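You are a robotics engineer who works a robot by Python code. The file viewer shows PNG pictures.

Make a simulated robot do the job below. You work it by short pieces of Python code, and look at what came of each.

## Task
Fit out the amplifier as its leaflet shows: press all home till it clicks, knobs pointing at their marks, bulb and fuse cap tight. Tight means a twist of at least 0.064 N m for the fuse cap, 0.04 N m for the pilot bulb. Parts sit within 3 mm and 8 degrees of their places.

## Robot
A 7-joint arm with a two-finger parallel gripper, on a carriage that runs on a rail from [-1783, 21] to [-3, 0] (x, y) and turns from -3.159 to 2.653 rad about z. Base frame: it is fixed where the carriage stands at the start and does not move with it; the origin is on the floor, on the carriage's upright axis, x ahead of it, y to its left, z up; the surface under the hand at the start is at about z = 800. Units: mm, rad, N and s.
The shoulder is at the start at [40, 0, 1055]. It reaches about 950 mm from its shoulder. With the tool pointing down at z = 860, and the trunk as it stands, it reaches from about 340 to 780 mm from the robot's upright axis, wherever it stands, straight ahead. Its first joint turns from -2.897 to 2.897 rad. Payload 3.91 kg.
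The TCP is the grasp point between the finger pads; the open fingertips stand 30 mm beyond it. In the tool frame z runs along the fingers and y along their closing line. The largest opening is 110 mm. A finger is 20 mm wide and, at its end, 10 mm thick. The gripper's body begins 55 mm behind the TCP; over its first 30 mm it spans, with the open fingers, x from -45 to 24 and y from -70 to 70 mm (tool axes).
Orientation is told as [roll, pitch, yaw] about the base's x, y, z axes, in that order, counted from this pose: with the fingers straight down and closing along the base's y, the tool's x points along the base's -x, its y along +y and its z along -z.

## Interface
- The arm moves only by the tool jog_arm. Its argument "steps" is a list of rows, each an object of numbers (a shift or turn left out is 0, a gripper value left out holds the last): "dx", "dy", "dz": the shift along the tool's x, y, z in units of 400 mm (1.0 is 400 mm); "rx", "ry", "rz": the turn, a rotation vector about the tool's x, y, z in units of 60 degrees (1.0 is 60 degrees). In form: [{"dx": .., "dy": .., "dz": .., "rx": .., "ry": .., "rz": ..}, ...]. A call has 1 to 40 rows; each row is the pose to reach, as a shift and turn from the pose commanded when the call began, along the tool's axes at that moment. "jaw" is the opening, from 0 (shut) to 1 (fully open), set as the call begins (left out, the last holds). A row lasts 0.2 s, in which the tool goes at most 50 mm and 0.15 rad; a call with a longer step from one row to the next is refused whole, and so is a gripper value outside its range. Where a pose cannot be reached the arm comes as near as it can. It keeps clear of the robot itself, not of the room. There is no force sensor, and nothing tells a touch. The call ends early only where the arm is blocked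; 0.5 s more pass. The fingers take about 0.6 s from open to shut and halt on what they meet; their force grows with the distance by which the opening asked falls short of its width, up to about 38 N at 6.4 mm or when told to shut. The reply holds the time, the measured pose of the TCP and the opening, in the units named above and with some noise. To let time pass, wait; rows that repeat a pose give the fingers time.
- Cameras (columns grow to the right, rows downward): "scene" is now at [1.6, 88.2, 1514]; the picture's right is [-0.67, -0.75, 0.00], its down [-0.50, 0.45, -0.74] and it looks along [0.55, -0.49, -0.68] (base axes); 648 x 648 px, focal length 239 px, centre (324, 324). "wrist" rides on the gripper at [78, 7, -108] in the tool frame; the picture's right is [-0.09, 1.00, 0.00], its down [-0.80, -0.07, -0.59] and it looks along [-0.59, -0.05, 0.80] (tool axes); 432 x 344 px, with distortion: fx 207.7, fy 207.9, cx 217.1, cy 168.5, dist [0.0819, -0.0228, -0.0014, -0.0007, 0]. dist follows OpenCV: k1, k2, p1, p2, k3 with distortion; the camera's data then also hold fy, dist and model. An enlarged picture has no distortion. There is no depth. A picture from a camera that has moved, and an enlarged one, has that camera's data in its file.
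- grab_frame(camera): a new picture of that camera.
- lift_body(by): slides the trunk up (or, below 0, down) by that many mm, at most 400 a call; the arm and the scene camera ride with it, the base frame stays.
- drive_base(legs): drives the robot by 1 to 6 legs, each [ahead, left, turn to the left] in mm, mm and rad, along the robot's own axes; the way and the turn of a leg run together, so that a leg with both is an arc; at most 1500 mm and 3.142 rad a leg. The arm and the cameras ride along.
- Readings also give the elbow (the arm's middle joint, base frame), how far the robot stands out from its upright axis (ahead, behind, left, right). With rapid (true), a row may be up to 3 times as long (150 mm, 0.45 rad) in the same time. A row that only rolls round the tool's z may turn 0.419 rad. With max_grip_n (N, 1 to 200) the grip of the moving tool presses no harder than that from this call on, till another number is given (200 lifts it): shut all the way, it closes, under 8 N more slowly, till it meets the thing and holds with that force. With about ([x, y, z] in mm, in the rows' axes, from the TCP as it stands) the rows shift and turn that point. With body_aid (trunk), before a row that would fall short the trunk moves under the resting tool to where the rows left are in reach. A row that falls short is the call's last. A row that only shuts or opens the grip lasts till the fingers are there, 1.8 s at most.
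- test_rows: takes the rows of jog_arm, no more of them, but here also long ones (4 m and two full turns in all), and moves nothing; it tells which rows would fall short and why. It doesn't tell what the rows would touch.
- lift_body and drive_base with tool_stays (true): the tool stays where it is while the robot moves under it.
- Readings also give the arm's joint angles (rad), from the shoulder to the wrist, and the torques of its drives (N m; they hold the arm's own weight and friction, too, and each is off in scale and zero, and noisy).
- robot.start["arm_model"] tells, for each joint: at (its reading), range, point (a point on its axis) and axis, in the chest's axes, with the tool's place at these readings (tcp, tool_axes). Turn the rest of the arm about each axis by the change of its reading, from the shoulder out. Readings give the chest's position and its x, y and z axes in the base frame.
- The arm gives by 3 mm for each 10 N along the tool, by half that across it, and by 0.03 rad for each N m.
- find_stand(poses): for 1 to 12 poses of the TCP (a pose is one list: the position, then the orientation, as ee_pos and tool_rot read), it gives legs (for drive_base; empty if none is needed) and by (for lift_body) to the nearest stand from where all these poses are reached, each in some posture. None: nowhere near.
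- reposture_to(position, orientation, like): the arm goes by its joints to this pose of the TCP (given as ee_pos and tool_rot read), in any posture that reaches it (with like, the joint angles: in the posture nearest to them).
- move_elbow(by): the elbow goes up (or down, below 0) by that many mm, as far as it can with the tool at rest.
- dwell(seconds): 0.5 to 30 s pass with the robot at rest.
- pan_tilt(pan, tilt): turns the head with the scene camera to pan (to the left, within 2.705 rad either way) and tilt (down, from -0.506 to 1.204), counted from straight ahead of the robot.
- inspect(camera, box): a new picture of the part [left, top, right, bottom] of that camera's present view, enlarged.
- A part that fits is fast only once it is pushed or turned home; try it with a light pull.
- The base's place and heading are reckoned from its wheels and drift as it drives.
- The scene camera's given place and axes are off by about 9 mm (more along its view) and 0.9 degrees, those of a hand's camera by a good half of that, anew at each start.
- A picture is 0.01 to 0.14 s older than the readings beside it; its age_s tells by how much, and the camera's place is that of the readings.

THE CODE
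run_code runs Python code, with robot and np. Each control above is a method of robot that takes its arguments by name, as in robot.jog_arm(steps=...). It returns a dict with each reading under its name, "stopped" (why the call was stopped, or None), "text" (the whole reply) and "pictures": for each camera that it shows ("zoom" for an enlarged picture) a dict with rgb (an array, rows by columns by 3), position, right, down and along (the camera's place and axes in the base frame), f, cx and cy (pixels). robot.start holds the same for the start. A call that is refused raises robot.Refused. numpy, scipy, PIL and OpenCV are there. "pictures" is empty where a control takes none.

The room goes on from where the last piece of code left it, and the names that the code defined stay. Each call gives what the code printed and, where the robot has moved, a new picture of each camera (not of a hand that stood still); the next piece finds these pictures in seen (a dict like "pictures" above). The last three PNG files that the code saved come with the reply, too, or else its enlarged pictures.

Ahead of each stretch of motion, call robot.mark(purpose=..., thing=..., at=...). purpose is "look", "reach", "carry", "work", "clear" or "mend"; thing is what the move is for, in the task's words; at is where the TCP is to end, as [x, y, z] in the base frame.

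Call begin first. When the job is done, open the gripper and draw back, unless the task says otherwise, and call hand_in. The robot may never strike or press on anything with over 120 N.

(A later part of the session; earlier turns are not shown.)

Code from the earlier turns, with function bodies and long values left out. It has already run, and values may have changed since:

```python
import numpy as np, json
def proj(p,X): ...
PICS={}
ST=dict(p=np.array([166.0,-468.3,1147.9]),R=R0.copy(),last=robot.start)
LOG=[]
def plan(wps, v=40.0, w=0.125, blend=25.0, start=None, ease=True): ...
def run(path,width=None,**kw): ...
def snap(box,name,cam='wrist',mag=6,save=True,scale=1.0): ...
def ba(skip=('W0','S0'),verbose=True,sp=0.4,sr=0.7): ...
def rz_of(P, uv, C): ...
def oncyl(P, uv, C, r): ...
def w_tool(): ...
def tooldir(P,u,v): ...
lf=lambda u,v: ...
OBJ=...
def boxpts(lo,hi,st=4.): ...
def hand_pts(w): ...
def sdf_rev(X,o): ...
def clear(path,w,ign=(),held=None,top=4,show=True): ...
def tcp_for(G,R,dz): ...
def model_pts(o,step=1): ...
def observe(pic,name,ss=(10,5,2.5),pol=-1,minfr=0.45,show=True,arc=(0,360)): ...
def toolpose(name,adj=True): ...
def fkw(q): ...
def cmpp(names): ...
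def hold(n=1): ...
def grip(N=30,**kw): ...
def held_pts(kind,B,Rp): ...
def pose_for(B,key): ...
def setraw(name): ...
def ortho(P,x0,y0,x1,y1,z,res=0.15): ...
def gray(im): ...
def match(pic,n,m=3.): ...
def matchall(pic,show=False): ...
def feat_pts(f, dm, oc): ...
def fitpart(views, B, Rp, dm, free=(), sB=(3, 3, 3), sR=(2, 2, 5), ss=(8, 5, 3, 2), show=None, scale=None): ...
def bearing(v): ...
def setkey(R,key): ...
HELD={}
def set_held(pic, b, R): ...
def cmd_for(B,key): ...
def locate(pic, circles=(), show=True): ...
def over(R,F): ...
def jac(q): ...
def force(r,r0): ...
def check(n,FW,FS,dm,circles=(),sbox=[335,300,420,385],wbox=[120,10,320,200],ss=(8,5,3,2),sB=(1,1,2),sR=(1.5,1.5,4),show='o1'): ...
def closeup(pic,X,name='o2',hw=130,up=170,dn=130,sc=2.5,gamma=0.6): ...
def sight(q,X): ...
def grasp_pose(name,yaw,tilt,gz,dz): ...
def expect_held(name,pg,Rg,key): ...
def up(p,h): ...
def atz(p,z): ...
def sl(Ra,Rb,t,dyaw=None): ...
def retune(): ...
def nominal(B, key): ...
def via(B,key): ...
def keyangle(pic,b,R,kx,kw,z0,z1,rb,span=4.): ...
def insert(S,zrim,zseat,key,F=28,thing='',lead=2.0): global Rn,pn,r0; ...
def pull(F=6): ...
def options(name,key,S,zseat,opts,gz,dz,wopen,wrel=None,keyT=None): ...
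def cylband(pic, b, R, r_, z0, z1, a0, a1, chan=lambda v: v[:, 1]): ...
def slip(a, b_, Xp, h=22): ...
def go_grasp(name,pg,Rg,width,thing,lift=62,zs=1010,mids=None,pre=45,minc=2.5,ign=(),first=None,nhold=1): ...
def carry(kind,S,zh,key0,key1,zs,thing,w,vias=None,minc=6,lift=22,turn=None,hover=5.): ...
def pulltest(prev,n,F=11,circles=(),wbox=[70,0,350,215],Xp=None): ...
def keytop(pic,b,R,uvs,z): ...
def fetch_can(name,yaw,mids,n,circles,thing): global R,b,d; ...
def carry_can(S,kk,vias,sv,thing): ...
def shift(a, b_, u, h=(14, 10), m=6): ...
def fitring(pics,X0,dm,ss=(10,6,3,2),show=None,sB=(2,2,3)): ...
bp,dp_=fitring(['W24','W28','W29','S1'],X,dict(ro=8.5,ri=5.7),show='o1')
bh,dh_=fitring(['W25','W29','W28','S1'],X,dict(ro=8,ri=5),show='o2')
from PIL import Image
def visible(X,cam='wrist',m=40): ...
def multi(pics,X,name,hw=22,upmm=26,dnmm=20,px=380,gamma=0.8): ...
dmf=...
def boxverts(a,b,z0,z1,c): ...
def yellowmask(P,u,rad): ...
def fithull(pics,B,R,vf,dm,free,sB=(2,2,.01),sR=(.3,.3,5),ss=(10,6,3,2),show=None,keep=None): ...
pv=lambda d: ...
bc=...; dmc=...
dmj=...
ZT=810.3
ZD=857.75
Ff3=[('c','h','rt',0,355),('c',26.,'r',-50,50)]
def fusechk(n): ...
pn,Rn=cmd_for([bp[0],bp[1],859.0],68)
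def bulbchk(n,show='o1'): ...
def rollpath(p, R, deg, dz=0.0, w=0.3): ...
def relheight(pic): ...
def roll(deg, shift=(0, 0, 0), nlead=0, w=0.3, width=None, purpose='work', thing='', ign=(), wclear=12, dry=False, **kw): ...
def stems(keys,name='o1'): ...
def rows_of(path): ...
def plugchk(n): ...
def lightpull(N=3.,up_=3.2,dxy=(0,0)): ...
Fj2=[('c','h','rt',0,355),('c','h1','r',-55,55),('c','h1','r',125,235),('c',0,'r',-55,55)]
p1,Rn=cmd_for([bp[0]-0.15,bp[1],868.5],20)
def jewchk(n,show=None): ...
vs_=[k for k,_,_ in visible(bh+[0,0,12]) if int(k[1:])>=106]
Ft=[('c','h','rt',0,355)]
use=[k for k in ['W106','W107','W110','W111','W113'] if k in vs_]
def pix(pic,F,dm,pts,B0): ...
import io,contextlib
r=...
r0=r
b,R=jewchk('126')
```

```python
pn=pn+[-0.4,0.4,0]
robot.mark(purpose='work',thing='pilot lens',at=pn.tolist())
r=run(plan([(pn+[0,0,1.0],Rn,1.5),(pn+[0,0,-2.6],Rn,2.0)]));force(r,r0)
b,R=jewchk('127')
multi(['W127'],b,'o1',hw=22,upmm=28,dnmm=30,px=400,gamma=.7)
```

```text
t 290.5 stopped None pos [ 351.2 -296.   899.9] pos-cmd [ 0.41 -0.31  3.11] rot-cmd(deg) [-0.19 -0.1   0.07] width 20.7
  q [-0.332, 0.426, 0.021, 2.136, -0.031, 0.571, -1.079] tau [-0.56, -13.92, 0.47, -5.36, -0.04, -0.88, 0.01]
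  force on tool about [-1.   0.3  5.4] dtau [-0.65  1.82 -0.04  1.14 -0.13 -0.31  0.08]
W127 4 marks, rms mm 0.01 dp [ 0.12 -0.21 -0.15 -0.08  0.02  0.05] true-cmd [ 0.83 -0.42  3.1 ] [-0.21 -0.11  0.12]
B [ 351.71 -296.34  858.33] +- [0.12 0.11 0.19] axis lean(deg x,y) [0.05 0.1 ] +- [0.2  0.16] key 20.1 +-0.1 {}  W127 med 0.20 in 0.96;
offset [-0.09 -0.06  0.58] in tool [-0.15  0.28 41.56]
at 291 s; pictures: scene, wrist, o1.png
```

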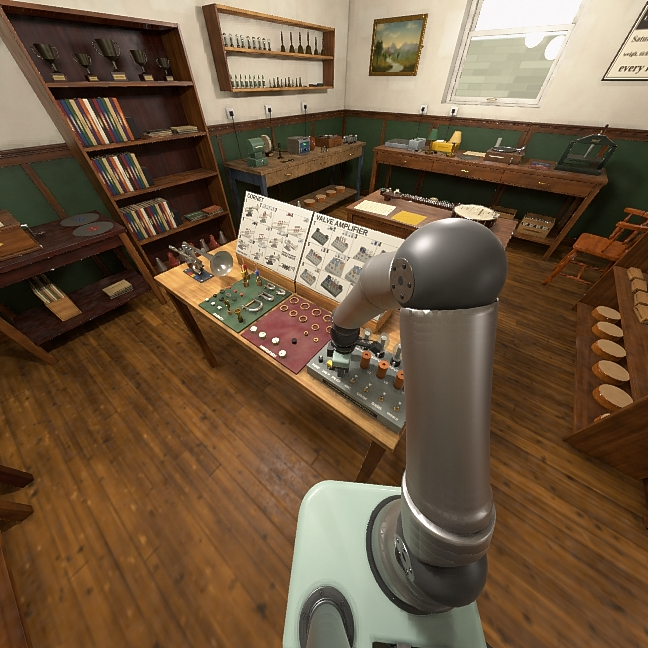

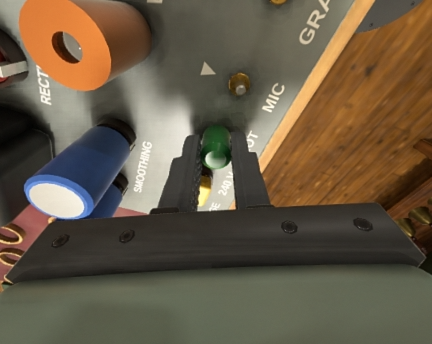

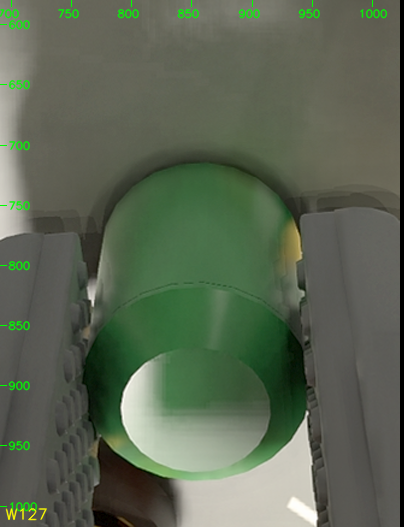

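```python
r=run(plan([(pn+[0,0.1,0]+over(Rn,31),Rn,3.0)]));force(r,r0)
b,R=jewchk('128')
Image.new('RGB',(8,8)).save('x.png')
```

```text
t 291.8 stopped None pos [ 351.2 -295.9  899.5] pos-cmd [ 0.41 -0.26  9.41] rot-cmd(deg) [-0.3 -0.4  0.3] width 20.7
  q [-0.332, 0.428, 0.021, 2.138, -0.033, 0.565, -1.079] tau [-0.49, -5.95, 0.46, -2.71, 0.1, -1.17, -0.03]
  force on tool about [-3.   1.7 24.2] dtau [-0.58  9.79 -0.05  3.79  0.01 -0.6   0.04]
W128 4 marks, rms mm 0.03 dp [ 0.13 -0.08  0.23 -0.04 -0.08 -1.1 ] true-cmd [ 0.8  -0.5   9.41] [-0.28 -0.31  0.19]
B [ 351.78 -296.35  858.13] +- [0.12 0.1  0.19] axis lean(deg x,y) [0.04 0.06] +- [0.2  0.16] key 20.2 +-0.1 {}  W128 med 0.17 in 0.98;
offset [-0.02 -0.07  0.38] in tool [-0.13  0.35 41.37]
at 292 s; pictures: scene, wrist, x.png
```

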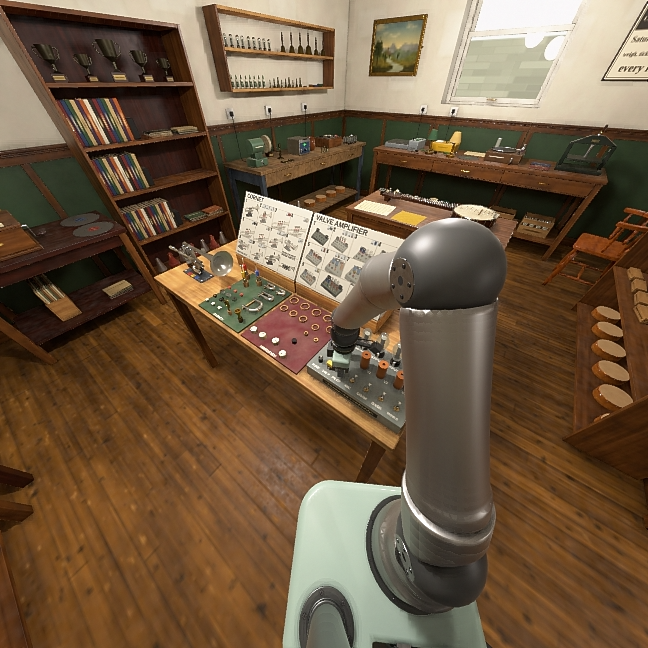

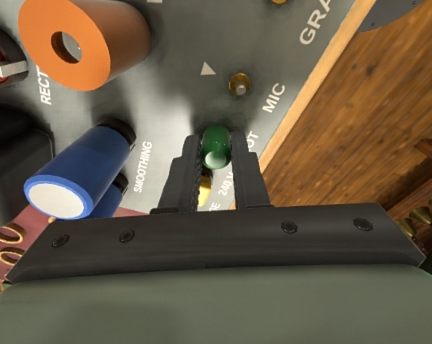

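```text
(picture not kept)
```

```python
r=lightpull(1.,2.8,(0.15,0.1))
snap([70,0,350,215],'W129',save=False);locate('W129')
pw,Rw=toolpose('W129');print('hand rose',pw-toolpose('W128')[0])
b,R,d=fitpart({'W129':Fj2},[bp[0],bp[1],859.],np.eye(3),dmj,sB=(.3,.3,3),sR=(.3,.3,.1),ss=(12,8,4,2));print('offset',b-[bp[0],bp[1],ZD],'in tool',Rw.T@(b-pw))
multi(['W128','W129'],[bp[0],bp[1],868],'o1',hw=20,upmm=24,dnmm=24,px=500,gamma=.7)
```

```text
t 292.8 stopped None pos [ 351.2 -295.9  899.4] pos-cmd [ 0.26 -0.31  0.81] rot-cmd(deg) [-0.37 -0.25  0.13] width 20.7
  q [-0.332, 0.424, 0.021, 2.14, -0.035, 0.565, -1.075] tau [-0.13, -15.51, 0.49, -5.87, 0.05, -0.49, -0.08]
t 294.3 stopped None pos [ 351.3 -296.   900.4] pos-cmd [ 0.36 -0.41 -1.79] rot-cmd(deg) [0.07 0.15 0.07] width 21.8
  q [-0.328, 0.424, 0.023, 2.135, -0.031, 0.578, -1.079] tau [0.03, -18.11, 0.31, -6.99, -0.08, 0.01, -0.03]
  force on tool about [ 2.3 -1.3 -6.9] dtau [-0.06 -2.37 -0.2  -0.49 -0.17  0.58  0.04]
W129 4 marks, rms mm 0.02 dp [ 0.96 -0.24 -0.37 -0.04 -0.18 -0.42] true-cmd [ 0.71 -0.61 -2.05] [0.05 0.08 0.01]
hand rose [ 0.06 -0.07  0.65]
B [ 351.75 -296.3   858.23] +- [0.13 0.09 0.22] axis lean(deg x,y) [0.03 0.02] +- [0.17 0.14] key 360.0 +-0.1 {}  W129 med 0.15 in 0.99;
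offset [-0.05 -0.02  0.48] in tool [-0.25  0.16 41.92]
at 294 s; pictures: scene, wrist, o1.png
```

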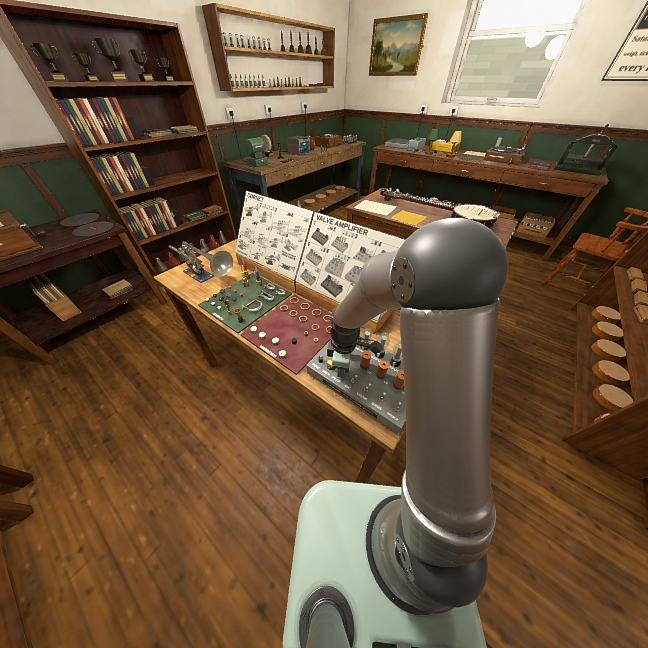

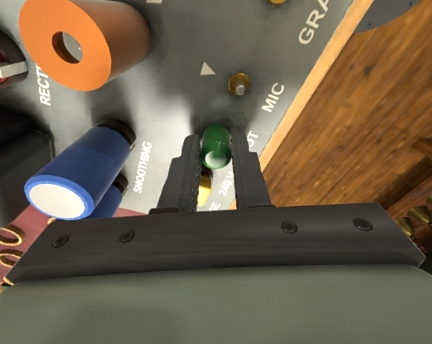

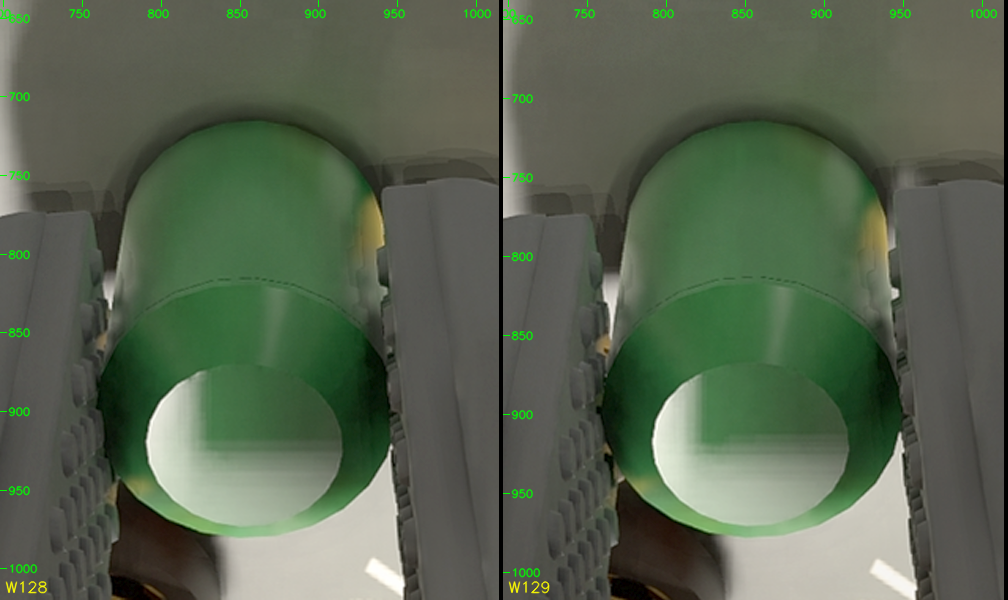

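```python
OBJ['jewel']=('jewel',bp[0],bp[1],ZD+0.45)
pg,Rg=grasp_pose('fcap',88,0,9.5,23.5);pg=pg+[-0.2,-0.5,0]
p0,Rc=ST['p'].copy(),ST['R'].copy()
mids=[(np.array([400,-298,944.]),sl(Rc,Rg,0.2)),(np.array([490,-312,935.]),sl(Rc,Rg,0.6)),(np.array([574,-329,900.]),sl(Rc,Rg,0.97))]
r=go_grasp('fcap',pg,Rg,31,'fuse cap',lift=30,mids=mids,pre=28,minc=2.,nhold=1)
snap([0,0,400,215],'W130',save=False);locate('W130',['ringf','ringp','ringA','ringC','ringD','ringE'])
Fc2=[('c','h','rt',0,355),('c',0,'r',-55,55)]
b,R,d=fitpart({'W130':Fc2},[bc[0],bc[1],ZT],np.eye(3),dmc,sB=(1.5,1.5,.2),sR=(.1,.1,.1),ss=(12,8,4,2),show='o1')
pw,Rw=toolpose('W130');print('in tool',Rw.T@(b-pw),'yaw',bearing(-Rw[:,0]))
```

```text
rows 15 q end [-0.38  0.98  0.26  1.28 -0.27  0.92 -1.85] max err 0.0000 margin [2.48 1.08 2.3  0.43 2.59 1.04 1.15]
every row is in reach
clear [((2.6, 14), ('fingers', 'mat')), ((3.7, 0), ('fingers', 'jewel')), ((5.3, 12.5), ('fingers', 'fcap')), ((8.3, 0), ('fingers', 'pilot'))]
t 298.0 stopped None pos [ 588.6 -330.9  843.3] pos-cmd [1.11 0.56 0.4 ] rot-cmd(deg) [ 0.05 -0.12  0.01] width 30.7
  q [-0.386, 0.979, 0.255, 1.271, -0.265, 0.922, -1.861] tau [-0.12, -24.8, 1.92, -7.63, -0.07, -0.09, 0.0]
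W130 1 marks, rms mm 0.00 dp [-0.45  0.02  0.04  0.01  0.18  0.03] true-cmd [0.29 0.07 0.9 ] [ 0.02 -0.09  0.03]
B [ 587.92 -331.87  810.33] +- [0.06 0.13 0.18] axis lean(deg x,y) [-0.    0.02] +- [0.1 0.1] key 0.0 +-0.1 {}  W130 med 0.64 in 0.61;
in tool [ 0.48 -0.11 33.47] yaw 88.03347498416102
at 298 s; pictures: scene, wrist, o1.png
```

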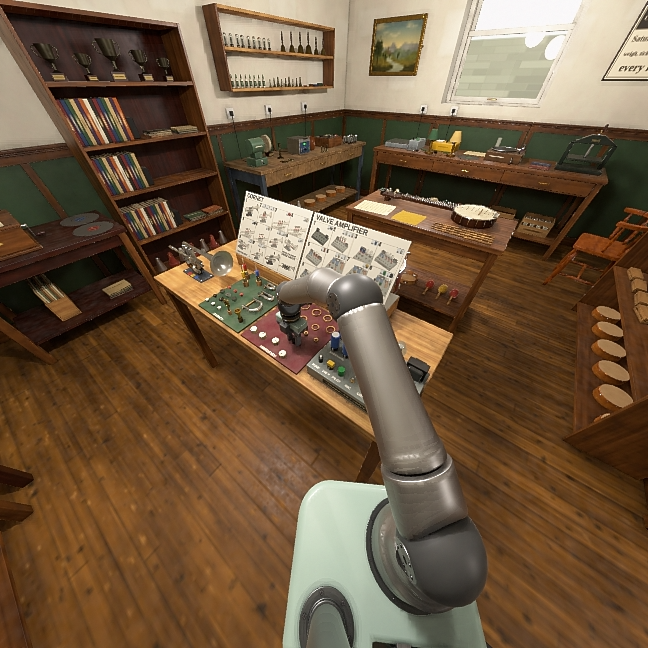

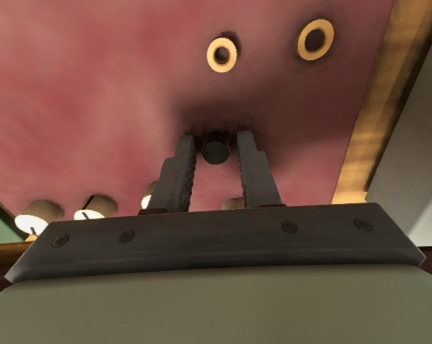

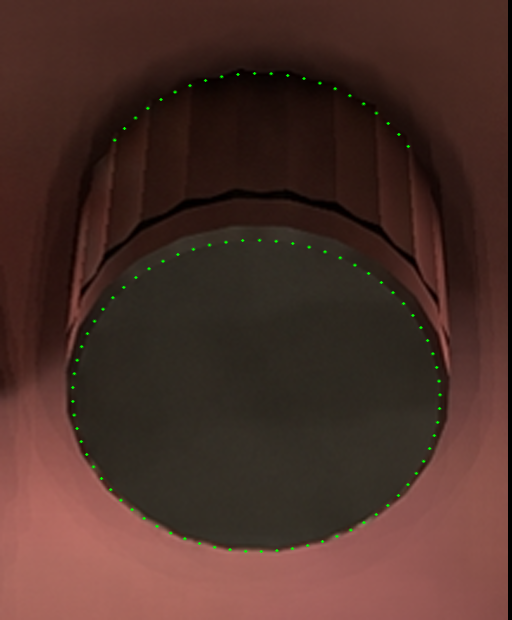

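```python
Fc3=[('c','h2','r2',0,355),('c',0,'r',-55,55)];dmc.update(h2=16.3,r2=9.4)
b,R,dmc=fitpart({'W130':Fc3},[bc[0],bc[1],ZT],np.eye(3),dmc,free=['h2','r2'],sB=(.15,.15,.1),sR=(.1,.1,.1),ss=(6,4,2))
pg=ST['p']+ST['R']@np.array([0.55,-0.1,0.0])
r=run([(pg,ST['R'])]*3,width=0,max_grip_n=14)
snap([0,0,400,215],'W131',save=False);locate('W131',['ringf'])
Fc4=[('c','h2','r2',-60,60),('c','h2','r2',120,240),('c',0,'r',-55,55)]
b,R,d=fitpart({'W131':Fc4},[bc[0],bc[1],ZT],np.eye(3),dmc,sB=(1.5,1.5,.15),sR=(.3,.3,.1),ss=(8,4,2))
pw,Rw=toolpose('W131');print('in tool',Rw.T@(b-pw),Rw.T@R[:,2])
set_held('W131',b,R)
IGN=[('held','fcap'),('fingers','fcap'),('held','fuse'),('fingers','mat')]
r=carry('fcap',bh,889.8,0,60,905,'fuse cap',19,vias=[([574,-329,866],0.15),([505,-312,903],0.6),([442,-299,908],0.98)],lift=15,hover=2.5,minc=4)
snap([70,0,350,215],'W132',save=False);locate('W132');snap([295,325,350,380],'S132',cam='scene',save=False);locate('S132')
pw,Rw=toolpose('W132');X=pw+Rw@HELD['B'];print(X,X-bh)
b,R,d=fitpart({'W132':Fc4},X,Rw@HELD['R'],dmc,sB=(1,1,.2),sR=(.5,.5,.1),ss=(6,4,2));print(b-bh,Rw.T@(b-pw))
multi(['W132','S132'],X+[0,0,-3],'o1',hw=20,upmm=26,dnmm=26,px=560,gamma=.6)
```

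```text
B [ 587.86 -331.95  810.28] +- [0.05 0.09 0.1 ] axis lean(deg x,y) [-0. -0.] +- [0.1 0.1] key 0.0 +-0.1 {'h2': 16.35, 'r2': 9.4}  W130 med 0.24 in 0.87;
t 299.7 stopped None pos [ 588.4 -333.   844.3] pos-cmd [ 0.83 -0.99  1.4 ] rot-cmd(deg) [ 0.05 -0.12  0.01] width 18.2
  q [-0.382, 0.977, 0.255, 1.271, -0.265, 0.923, -1.862] tau [0.8, -25.19, 1.93, -6.79, -0.01, -0.16, -0.06]
W131 1 marks, rms mm 0.01 dp [ 0.28  0.44  0.08  0.18 -0.11 -0.02] true-cmd [ 0.28 -1.01  1.91] [-0.01 -0.15 -0.  ]
B [ 587.92 -332.44  810.34] +- [0.1  0.11 0.14] axis lean(deg x,y) [0.02 0.01] +- [0.23 0.27] key 360.0 +-0.1 {}  W131 med 0.38 in 0.81;
in tool [-0.58  0.04 34.47] [-0. -0. -1.]
rows 12 q end [-0.01  0.57  0.55  1.89 -0.4   0.8  -2.82] max err 0.0001 margin [2.48 1.09 2.01 0.68 2.46 1.04 0.18]
every row is in reach
clear [((8.1, 11), ('fingers', 'fuse')), ((13.8, 11), ('held', 'holder')), ((14.7, 0), ('fingers', 'table')), ((15.0, 11), ('fingers', 'plug'))]
t 302.5 stopped None pos [ 434.6 -299.   927.2] pos-cmd [ 0.52 -2.21  0.83] rot-cmd(deg) [0.06 0.09 0.17] width 18.2
  q [-0.003, 0.574, 0.571, 1.885, -0.417, 0.801, -2.806] tau [-0.18, -16.96, 3.0, -6.81, 0.02, -0.05, 0.01]
W132 4 marks, rms mm 0.02 dp [ 0.15  0.56 -0.25  0.25 -0.32 -0.45] true-cmd [ 0.84 -0.    0.38] [ 0.03 -0.03  0.21]
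S132 17 marks, rms mm 0.03 dp [-0.11  0.13  0.13  0.05 -0.14  0.09] 
[ 434.47 -296.42  892.28] [ 0.65  0.91 14.46]
B [ 434.51 -296.45  892.34] +- [0.12 0.12 0.18] axis lean(deg x,y) [-0.03  0.03] +- [0.34 0.31] key 60.2 +-0.1 {}  W132 med 0.28 in 0.81;
[ 0.69  0.89 14.52] [-0.54  0.04 34.41]
at 303 s; pictures: scene, wrist, o1.png
```

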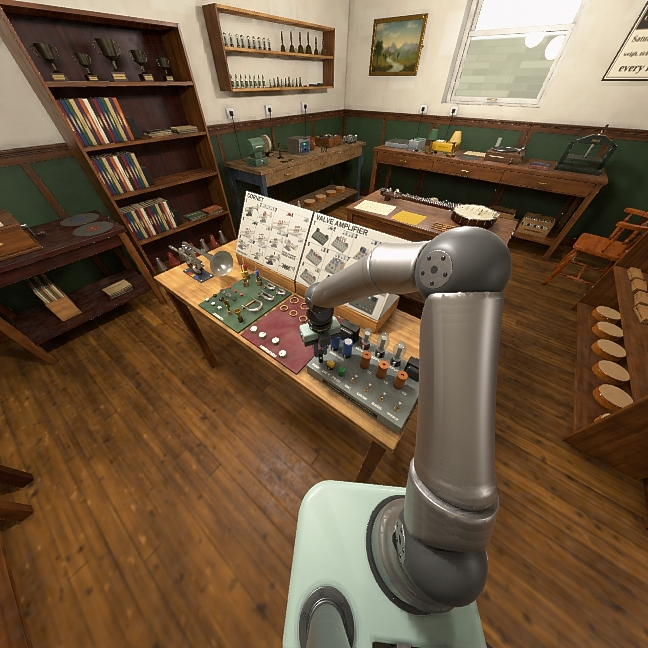

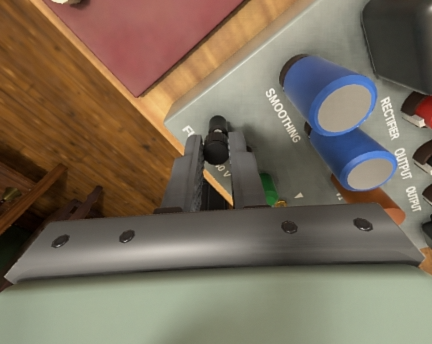

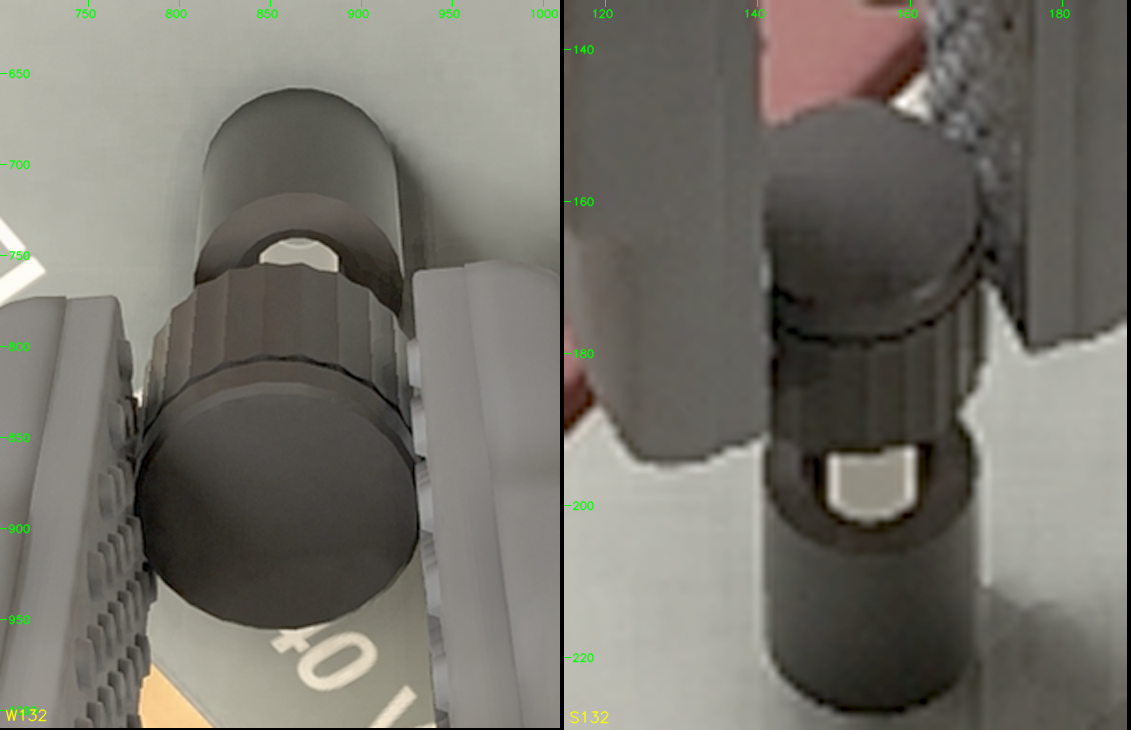

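```python
FcS=[('c','h2','r2',-35,200),('c',0,'r',-25,60)]
b,R,d=fitpart({'W132':Fc4,'S132':FcS},X,Rw@HELD['R'],dmc,sB=(1,1,1.5),sR=(.3,.3,.1),ss=(6,4,2),show='o1');print(b-bh,Rw.T@(b-pw))
hb,_,_=fitpart({'W132':[('c',0,'ro',-65,65),('c',-20,'ro',-70,70),('s',-18,-4,'ro')],'S132':[('c',0,'ro',-65,65),('c',-20,'ro',-70,70),('s',-18,-4,'ro')]},bh,np.eye(3),dict(ro=7.97),sB=(1,1,1),sR=(.01,.01,.1),ss=(4,3,2));print('holder seen at',hb-bh)
```

```text
B [ 434.47 -296.4   892.26] +- [0.08 0.08 0.11] axis lean(deg x,y) [-0.03 -0.02] +- [0.25 0.24] key 60.2 +-0.1 {}  W132 med 0.30 in 0.81; S132 med 0.51 in 0.66;
[ 0.66  0.94 14.44] [-0.59  0.02 34.49]
B [ 433.78 -297.37  877.75] +- [0.05 0.05 0.11] axis lean(deg x,y) [ 0. -0.] +- [0.01 0.01] key 0.0 +-0.1 {}  W132 med 0.19 in 0.86; S132 med 0.16 in 0.97;
holder seen at [-0.04 -0.03 -0.07]
at 303 s; pictures: o1.png
```

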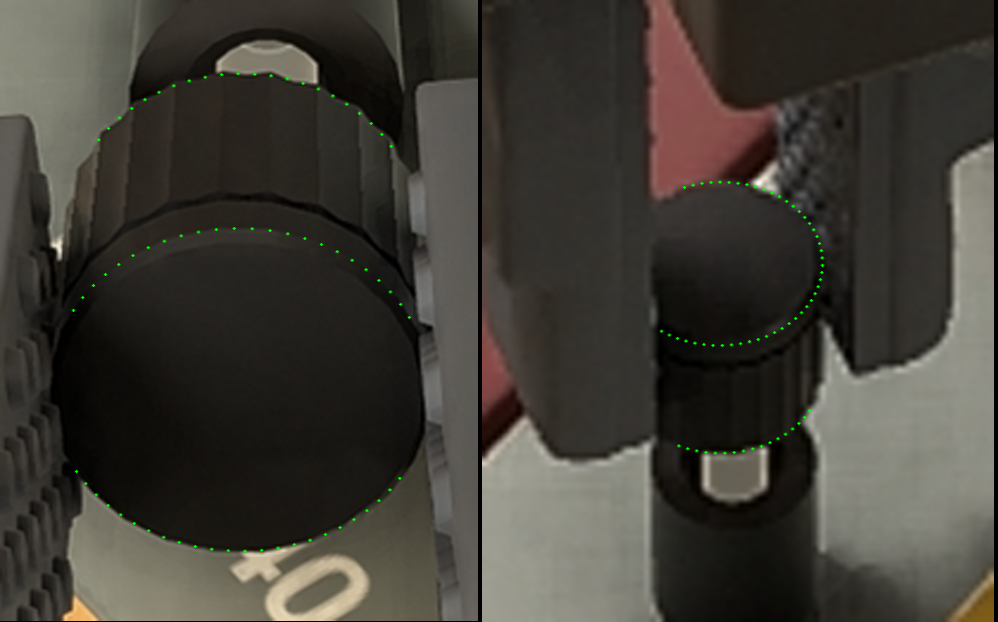

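```python
set_held('W132',b,R);r0=ST['last']
pn,Rn=cmd_for([bh[0]-0.05,bh[1],879.6],60)
robot.mark(purpose='work',thing='fuse cap',at=pn.tolist())
r=run(plan([(pn+[0,0,11.3],Rn,2),(pn,Rn,4)]));force(r,r0)
def capchk(n,scene=True,show=None):
    snap([70,0,350,215],'W'+n,save=False);locate('W'+n);V={'W'+n:Fc4}
    pw,Rw=toolpose('W'+n);X=pw+Rw@HELD['B']
    hb,_,_=fitpart({'W'+n:[('c',-20,'ro',-70,70),('s',-18,-12,'ro')]},bh,np.eye(3),dict(ro=7.97),sB=(1,1,.01),sR=(.01,.01,.1),ss=(6,4,2))
    if scene:
        snap([295,325,350,380],'S'+n,cam='scene',save=False);locate('S'+n)
    b,R,d=fitpart(V,X,np.eye(3),dmc,sB=(1,1,.3),sR=(.5,.5,.1),ss=(6,4,2),show=show);print('hand-based',X-bh,'offset',b-bh,'holder seen',hb-bh,'in tool',Rw.T@(b-pw),'yaw %.0f'%bearing(-Rw[:,0]));return b,R
b,R=capchk('133')
multi(['W133','S133'],bh+[0,0,3],'o1',hw=18,upmm=24,dnmm=24,px=520,gamma=.6)
```

```text
t 303.8 stopped None pos [ 433.2 -297.7  915.8] pos-cmd [-0.2   0.02  2.09] rot-cmd(deg) [ 0.04 -0.12 -0.25] width 18.2
  q [-0.01, 0.592, 0.557, 1.894, -0.429, 0.777, -2.789] tau [1.06, -17.65, 1.67, -5.73, -0.27, 0.15, -0.04]
  force on tool about [ 2.4  1.4 -0.1] dtau [ 1.24 -0.69 -1.33  1.08 -0.29  0.2  -0.05]
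W133 3 marks, rms mm 0.01 dp [ 0.66 -0.43  0.03 -0.18 -0.16  0.04] true-cmd [ 0.51 -0.22  1.33] [ 0.05 -0.09 -0.17]
B [ 433.8  -297.39  877.82] +- [0.06 0.06 0.01] axis lean(deg x,y) [ 0. -0.] +- [0.01 0.01] key 360.0 +-0.1 {}  W133 med 0.18 in 0.98;
S133 17 marks, rms mm 0.03 dp [-0.2   0.06  0.11  0.03 -0.03 -0.14] 
B [ 433.52 -297.56  880.6 ] +- [0.15 0.15 0.25] axis lean(deg x,y) [-0.02 -0.03] +- [0.36 0.33] key 360.0 +-0.1 {}  W133 med 0.33 in 0.77;
hand-based [-0.34 -0.2   2.73] offset [-0.29 -0.23  2.78] holder seen [-0.01 -0.05  0.  ] in tool [-0.54  0.02 34.45] yaw 148
at 304 s; pictures: scene, wrist, o1.png
```

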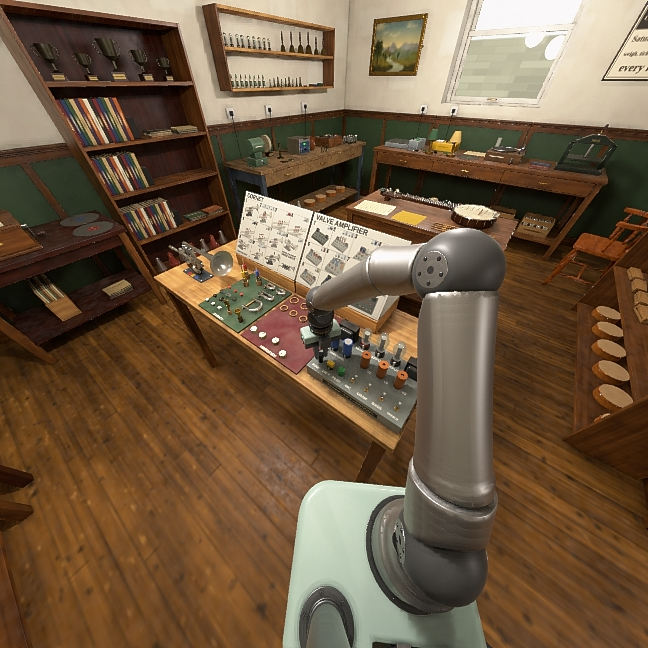

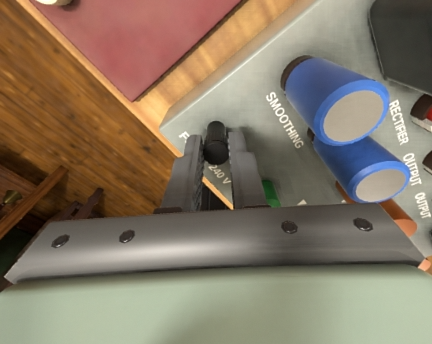

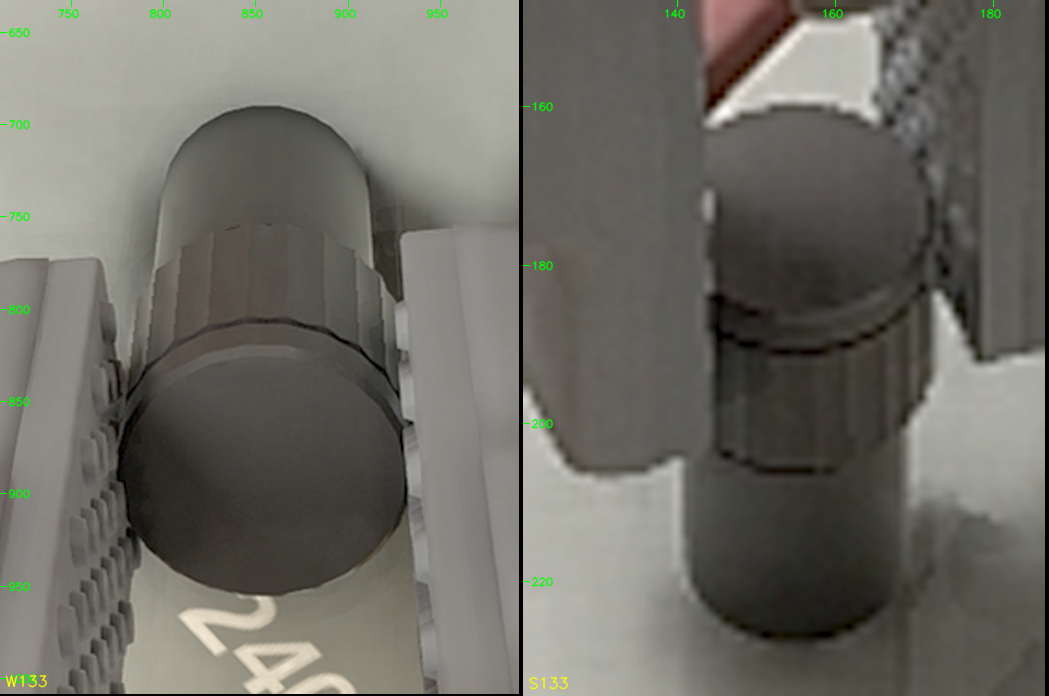

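```python
pn=pn+[0.3,0.2,-2.6]
r=run(plan([(pn,Rn,1.6)]));force(r,r0)
b,R=capchk('134')
multi(['W134','S134'],bh+[0,0,3],'o1',hw=18,upmm=24,dnmm=24,px=520,gamma=.6)
```

```text
t 304.7 stopped None pos [ 433.3 -297.6  915.8] pos-cmd [-0.4  -0.08  4.69] rot-cmd(deg) [-0.07 -0.19 -0.31] width 18.2
  q [-0.012, 0.593, 0.555, 1.892, -0.433, 0.777, -2.787] tau [0.15, -14.36, 1.99, -4.97, -0.09, -0.17, -0.04]
  force on tool about [0.  0.6 6.6] dtau [ 0.33  2.6  -1.01  1.84 -0.11 -0.12 -0.05]
W134 4 marks, rms mm 0.01 dp [ 0.75  0.13 -0.26  0.08 -0.39  0.12] true-cmd [ 0.54 -0.18  3.56] [-0.06 -0.11 -0.19]
B [ 433.84 -297.36  877.82] +- [0.06 0.06 0.01] axis lean(deg x,y) [ 0. -0.] +- [0.01 0.01] key 360.0 +-0.1 {}  W134 med 0.22 in 0.98;
S134 17 marks, rms mm 0.02 dp [-0.04  0.02  0.01  0.07 -0.1   0.09] 
B [ 433.92 -297.45  880.19] +- [0.14 0.14 0.25] axis lean(deg x,y) [-0.06  0.02] +- [0.35 0.32] key 0.0 +-0.1 {}  W134 med 0.31 in 0.77;
hand-based [ 0.   -0.02  2.36] offset [ 0.11 -0.11  2.37] holder seen [ 0.03 -0.02  0.  ] in tool [-0.46  0.04 34.48] yaw 148
at 305 s; pictures: scene, wrist, o1.png
```

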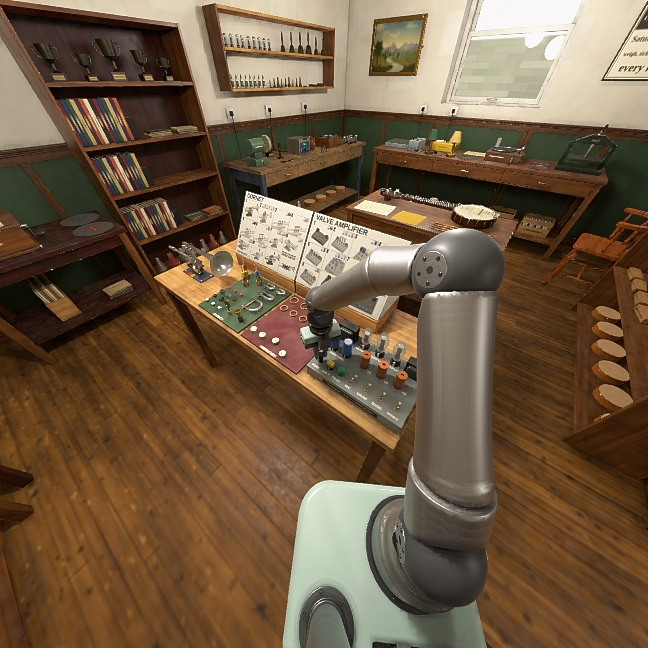

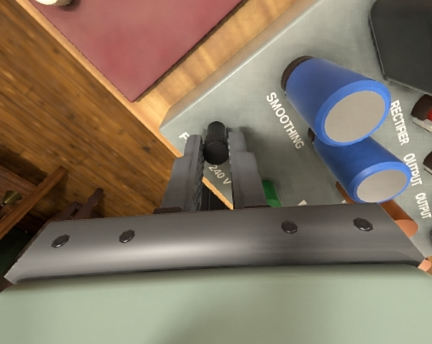

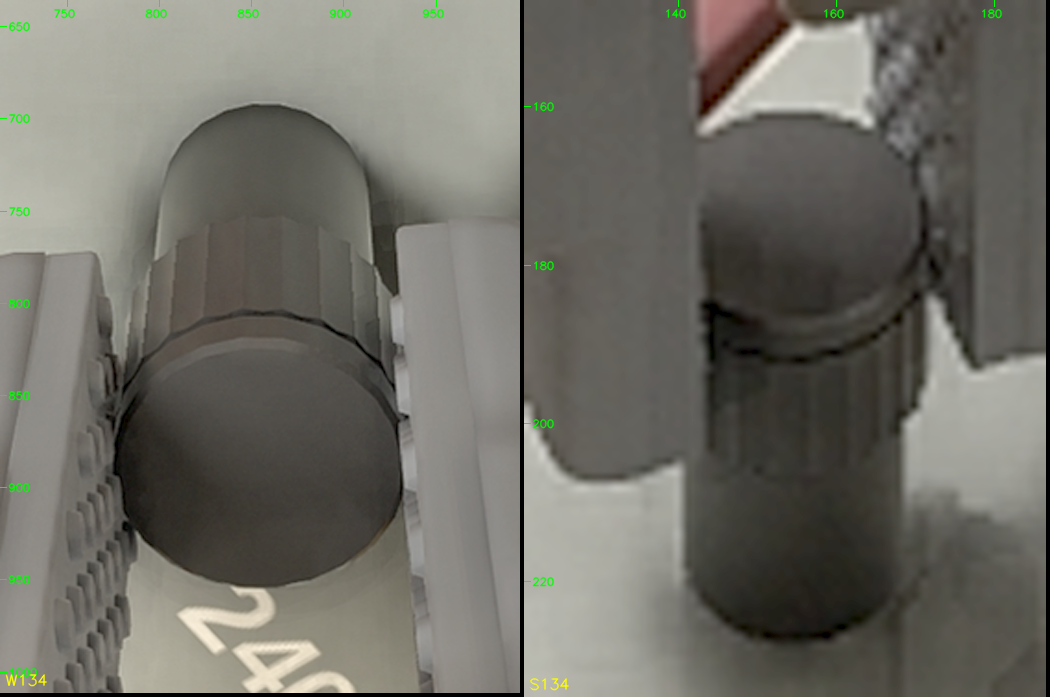

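```python
sh=ST['R']@np.array([-0.45,0,0])
r=roll(385,sh,nlead=0,w=0.33,thing='fuse cap',ign=['fuse','holder','fcap'],wclear=19)
b,R=capchk('135',scene=False)
def capheight(pic):
    pw,Rw=toolpose(pic)
    hb,_,_=fitpart({pic:[('c',-20,'ro',-70,70),('s',-18,-12,'ro')]},bh,np.eye(3),dict(ro=7.97),sB=(1,1,.01),sR=(.01,.01,.1),ss=(8,5,3,2))
    b,R,d=fitpart({pic:Fc4},[hb[0],hb[1],(pw+Rw@HELD['B'])[2]],np.eye(3),dmc,sB=(.03,.03,3),sR=(.1,.1,.1),ss=(8,5,3,2));print(pic,'height over rim %.2f'%(b[2]-bh[2]));return b[2]
capheight('W134');capheight('W135')
multi(['W134','W135'],bh+[0,0,3],'o1',hw=15,upmm=22,dnmm=22,px=560,gamma=.6)
```

```text
rows 22 q end [-1.2   0.81 -1.03  1.9   0.86  0.96  2.88] max err 0.0000 margin [1.66 1.25 1.54 0.67 2.   1.05 0.12]
every row is in reach
clear [((6.4, 14), ('fingers', 'plug')), ((16.8, 14), ('fingers', 'sock')), ((23.1, 21), ('fingers', 'amp')), ((31.0, 6.5), ('fingers', 'cap1'))]
t 309.7 stopped None pos [ 434.1 -297.7  913.3] pos-cmd [ 0.78 -0.42  2.19] rot-cmd(deg) [-0.04 -0.3   0.22] width 18.2
  q [-1.206, 0.812, -1.04, 1.895, 0.869, 0.967, 2.875] tau [0.54, -15.07, -5.11, -4.45, -0.1, -0.29, -0.05]
W135 1 marks, rms mm 0.01 dp [ 0.44 -0.21 -0.15 -0.12 -0.25  0.  ] true-cmd [ 0.64 -0.57  2.41] [-0.06 -0.27  0.16]
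B [ 433.76 -297.32  877.82] +- [0.05 0.06 0.01] axis lean(deg x,y) [-0. -0.] +- [0.01 0.01] key 0.0 +-0.1 {}  W135 med 0.19 in 0.98;
B [ 433.83 -297.43  879.23] +- [0.12 0.17 0.24] axis lean(deg x,y) [-0.06 -0.04] +- [0.33 0.36] key 360.0 +-0.1 {}  W135 med 0.34 in 0.77;
hand-based [-0.01  0.01  1.21] offset [ 0.01 -0.1   1.41] holder seen [-0.05  0.02  0.  ] in tool [-0.49  0.06 34.3 ] yaw 123
B [ 433.84 -297.36  877.82] +- [0.06 0.06 0.01] axis lean(deg x,y) [ 0. -0.] +- [0.01 0.01] key 0.0 +-0.1 {}  W134 med 0.22 in 0.98;
B [ 433.84 -297.36  880.02] +- [0.03 0.03 0.1 ] axis lean(deg x,y) [-0.01 -0.  ] +- [0.09 0.09] key 360.0 +-0.1 {}  W134 med 0.33 in 0.81;
W134 height over rim 2.20
B [ 433.76 -297.32  877.82] +- [0.05 0.06 0.01] axis lean(deg x,y) [-0. -0.] +- [0.01 0.01] key 360.0 +-0.1 {}  W135 med 0.19 in 0.98;
B [ 433.76 -297.32  879.04] +- [0.03 0.03 0.1 ] axis lean(deg x,y) [ 0.   -0.01] +- [0.1  0.09] key 0.0 +-0.1 {}  W135 med 0.41 in 0.77;
W135 height over rim 1.22
at 310 s; pictures: scene, wrist, o1.png
```

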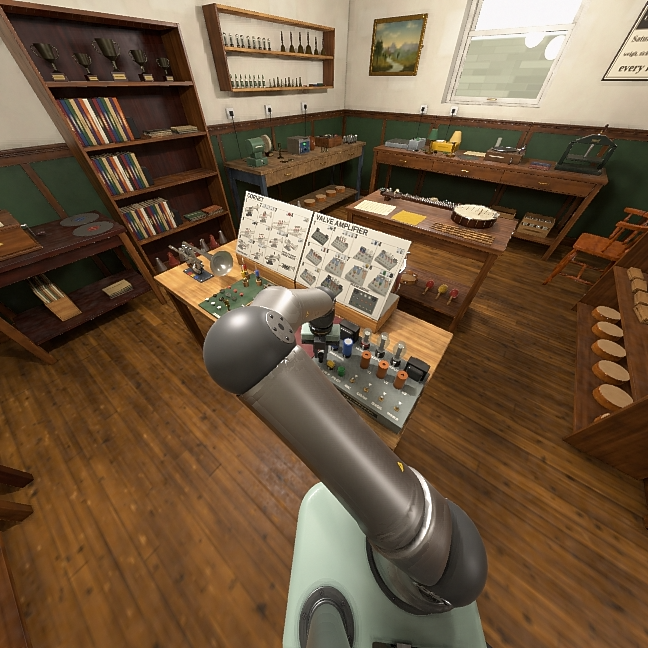

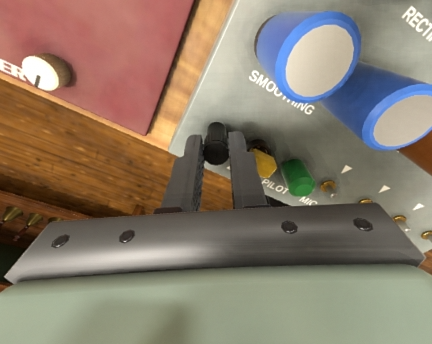

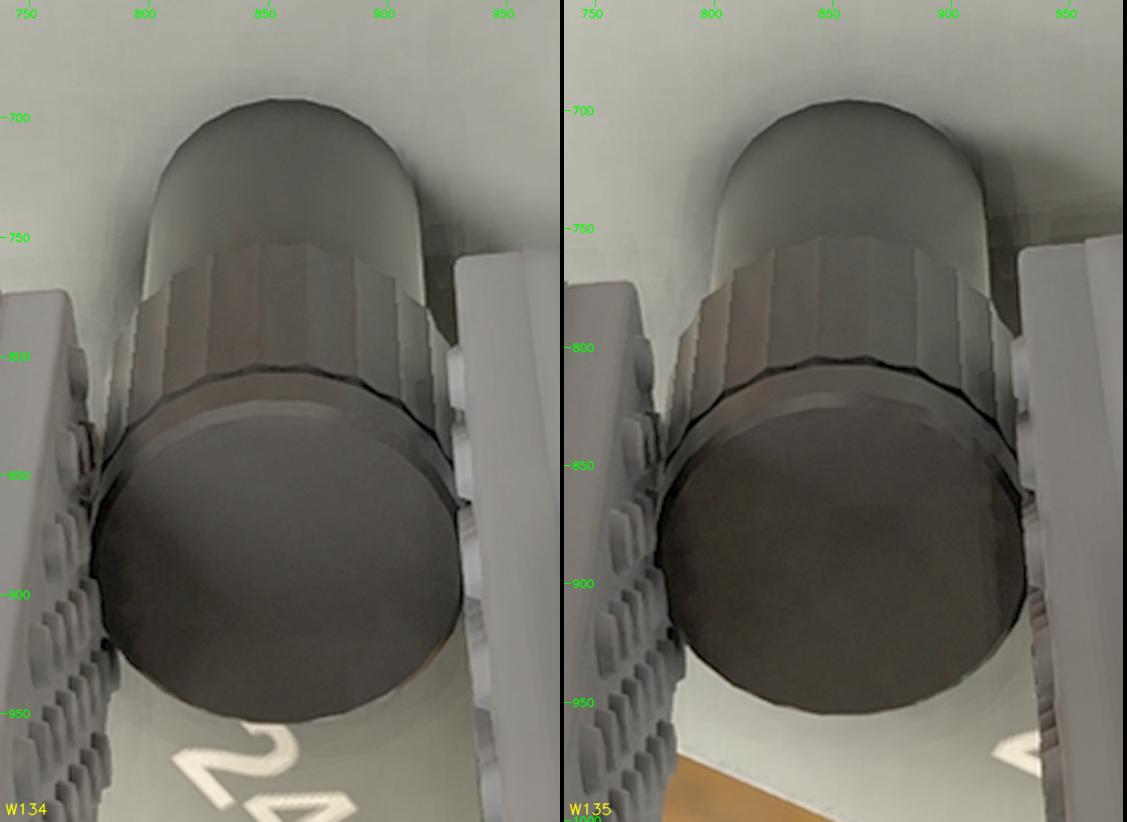

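```python
r=roll(-388,(0,0,2.3),nlead=1,w=0.4,width=25,purpose='reach',thing='fuse cap',ign=['fuse','holder','fcap'],wclear=24)
snap([70,0,350,215],'W136',save=False);locate('W136');capheight('W136')
pw,Rw=toolpose('W136');print('axis in tool',Rw.T@(bh+[0,0,10]-pw))
multi(['W136'],bh+[0,0,3],'o1',hw=15,upmm=22,dnmm=22,px=480,gamma=.6)
```

```text
rows 19 q end [-0.02  0.59  0.55  1.9  -0.42  0.77 -2.85] max err 0.0000 margin [1.65 1.25 1.52 0.67 2.   1.04 0.12]
every row is in reach
clear [((4.1, 8), ('fingers', 'plug')), ((18.2, 16), ('fingers', 'sock')), ((25.4, 18), ('fingers', 'amp')), ((28.8, 18), ('fingers', 'cap1'))]
t 314.0 stopped None pos [ 432.7 -297.4  914.6] pos-cmd [-0.62 -0.12  1.19] rot-cmd(deg) [0.05 0.01 0.18] width 25.1
  q [-0.024, 0.59, 0.538, 1.895, -0.417, 0.771, -2.859] tau [0.21, -16.93, 2.57, -6.06, -0.1, -0.18, -0.01]
W136 4 marks, rms mm 0.02 dp [ 0.15 -0.54 -0.7  -0.45 -0.25  0.24] true-cmd [-0.43 -0.7  -0.28] [0.02 0.02 0.21]
B [ 433.87 -297.37  877.82] +- [0.06 0.05 0.01] axis lean(deg x,y) [-0. -0.] +- [0.01 0.01] key 360.0 +-0.1 {}  W136 med 0.20 in 1.00;
B [ 433.87 -297.37  878.95] +- [0.03 0.03 0.1 ] axis lean(deg x,y) [-0.01  0.01] +- [0.09 0.1 ] key 0.0 +-0.1 {}  W136 med 0.43 in 0.79;
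W136 height over rim 1.13
axis in tool [ 0.53 -0.95 25.32]
at 314 s; pictures: scene, wrist, o1.png
```

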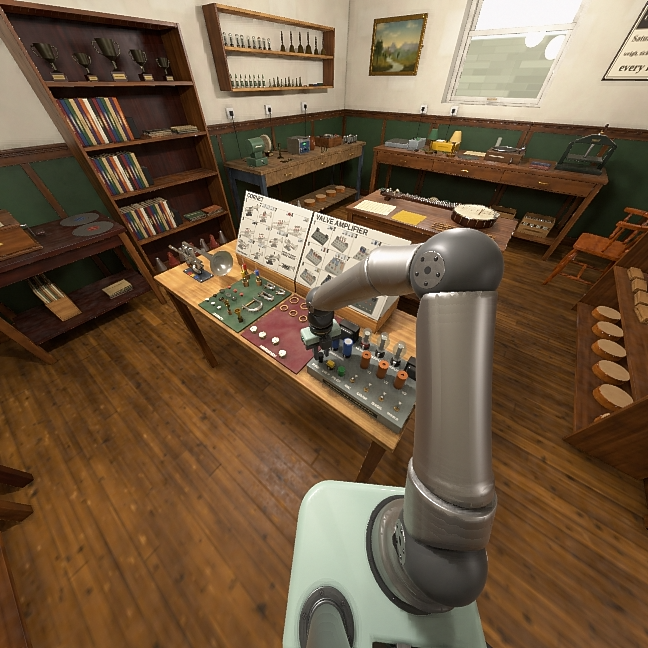

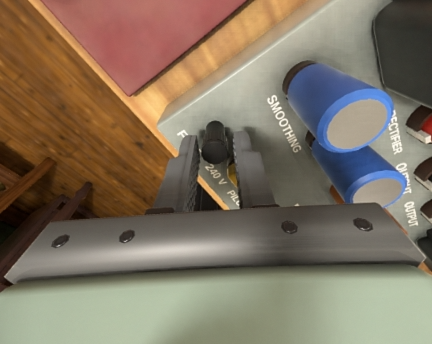

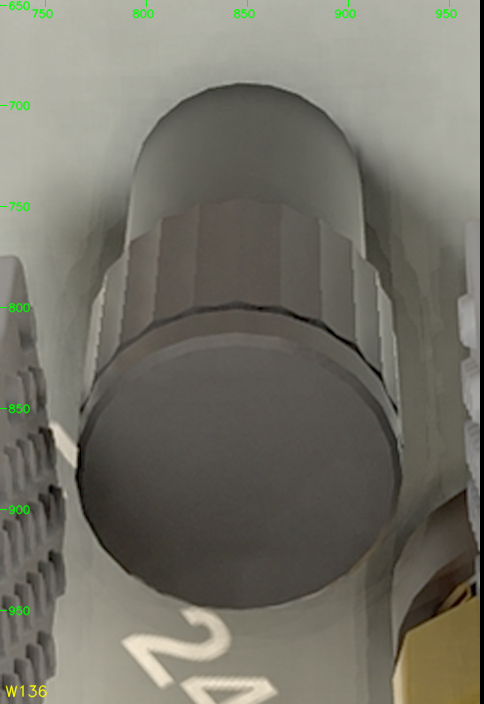

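```python
pg=ST['p']+ST['R']@np.array([0.55,-0.8,0.0])
robot.mark(purpose='work',thing='fuse cap',at=pg.tolist())
r=run([(pg,ST['R'])]*2,width=0,max_grip_n=15);r0=r
snap([70,0,350,215],'W137',save=False);locate('W137')
r=roll(300,(-0.6,-0.1,-2.0),nlead=1,w=0.33,thing='fuse cap',ign=['fuse','holder','fcap'],wclear=19)
snap([70,0,350,215],'W138',save=False);locate('W138');capheight('W138')
multi(['W137','W138'],bh+[0,0,3],'o1',hw=15,upmm=22,dnmm=22,px=560,gamma=.6)
```

```text
t 314.9 stopped None pos [ 434.3 -297.3  914.2] pos-cmd [ 0.11 -0.45  0.78] rot-cmd(deg) [0.01 0.17 0.18] width 18.4
  q [-0.028, 0.59, 0.536, 1.894, -0.419, 0.773, -2.855] tau [-1.05, -17.56, 3.87, -6.7, 0.3, -0.51, -0.02]
W137 4 marks, rms mm 0.01 dp [ 0.23 -0.07 -0.19 -0.17 -0.17 -0.26] true-cmd [-0.31 -0.41  0.03] [-0.07  0.17  0.16]
rows 18 q end [-1.01  0.65 -0.73  1.9   0.59  0.82  1.55] max err 0.0000 margin [1.85 1.41 1.83 0.67 2.27 1.19 0.15]
every row is in reach
clear [((6.7, 12), ('fingers', 'plug')), ((17.2, 12), ('fingers', 'sock')), ((23.4, 17), ('fingers', 'amp')), ((31.4, 7.5), ('fingers', 'cap1'))]
t 318.9 stopped None pos [ 433.1 -297.4  912.8] pos-cmd [-0.49 -0.45  1.38] rot-cmd(deg) [-0.25  0.04 -0.1 ] width 18.4
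  q [-1.002, 0.646, -0.717, 1.895, 0.574, 0.817, 1.567] tau [0.66, -16.92, -3.98, -6.47, 0.13, -0.85, -0.05]
W138 1 marks, rms mm 0.00 dp [-0.2  -0.2   0.09 -0.1   0.12  0.04] true-cmd [-0.31 -0.2   1.69] [-0.18  0.01 -0.11]
B [ 433.35 -297.37  877.82] +- [0.06 0.05 0.01] axis lean(deg x,y) [0. 0.] +- [0.01 0.01] key 0.0 +-0.1 {}  W138 med 0.21 in 1.00;
B [ 433.34 -297.36  878.23] +- [0.03 0.03 0.11] axis lean(deg x,y) [-0.02  0.03] +- [0.1 0.1] key 0.0 +-0.1 {}  W138 med 0.95 in 0.43;
W138 height over rim 0.41
at 319 s; pictures: scene, wrist, o1.png
```

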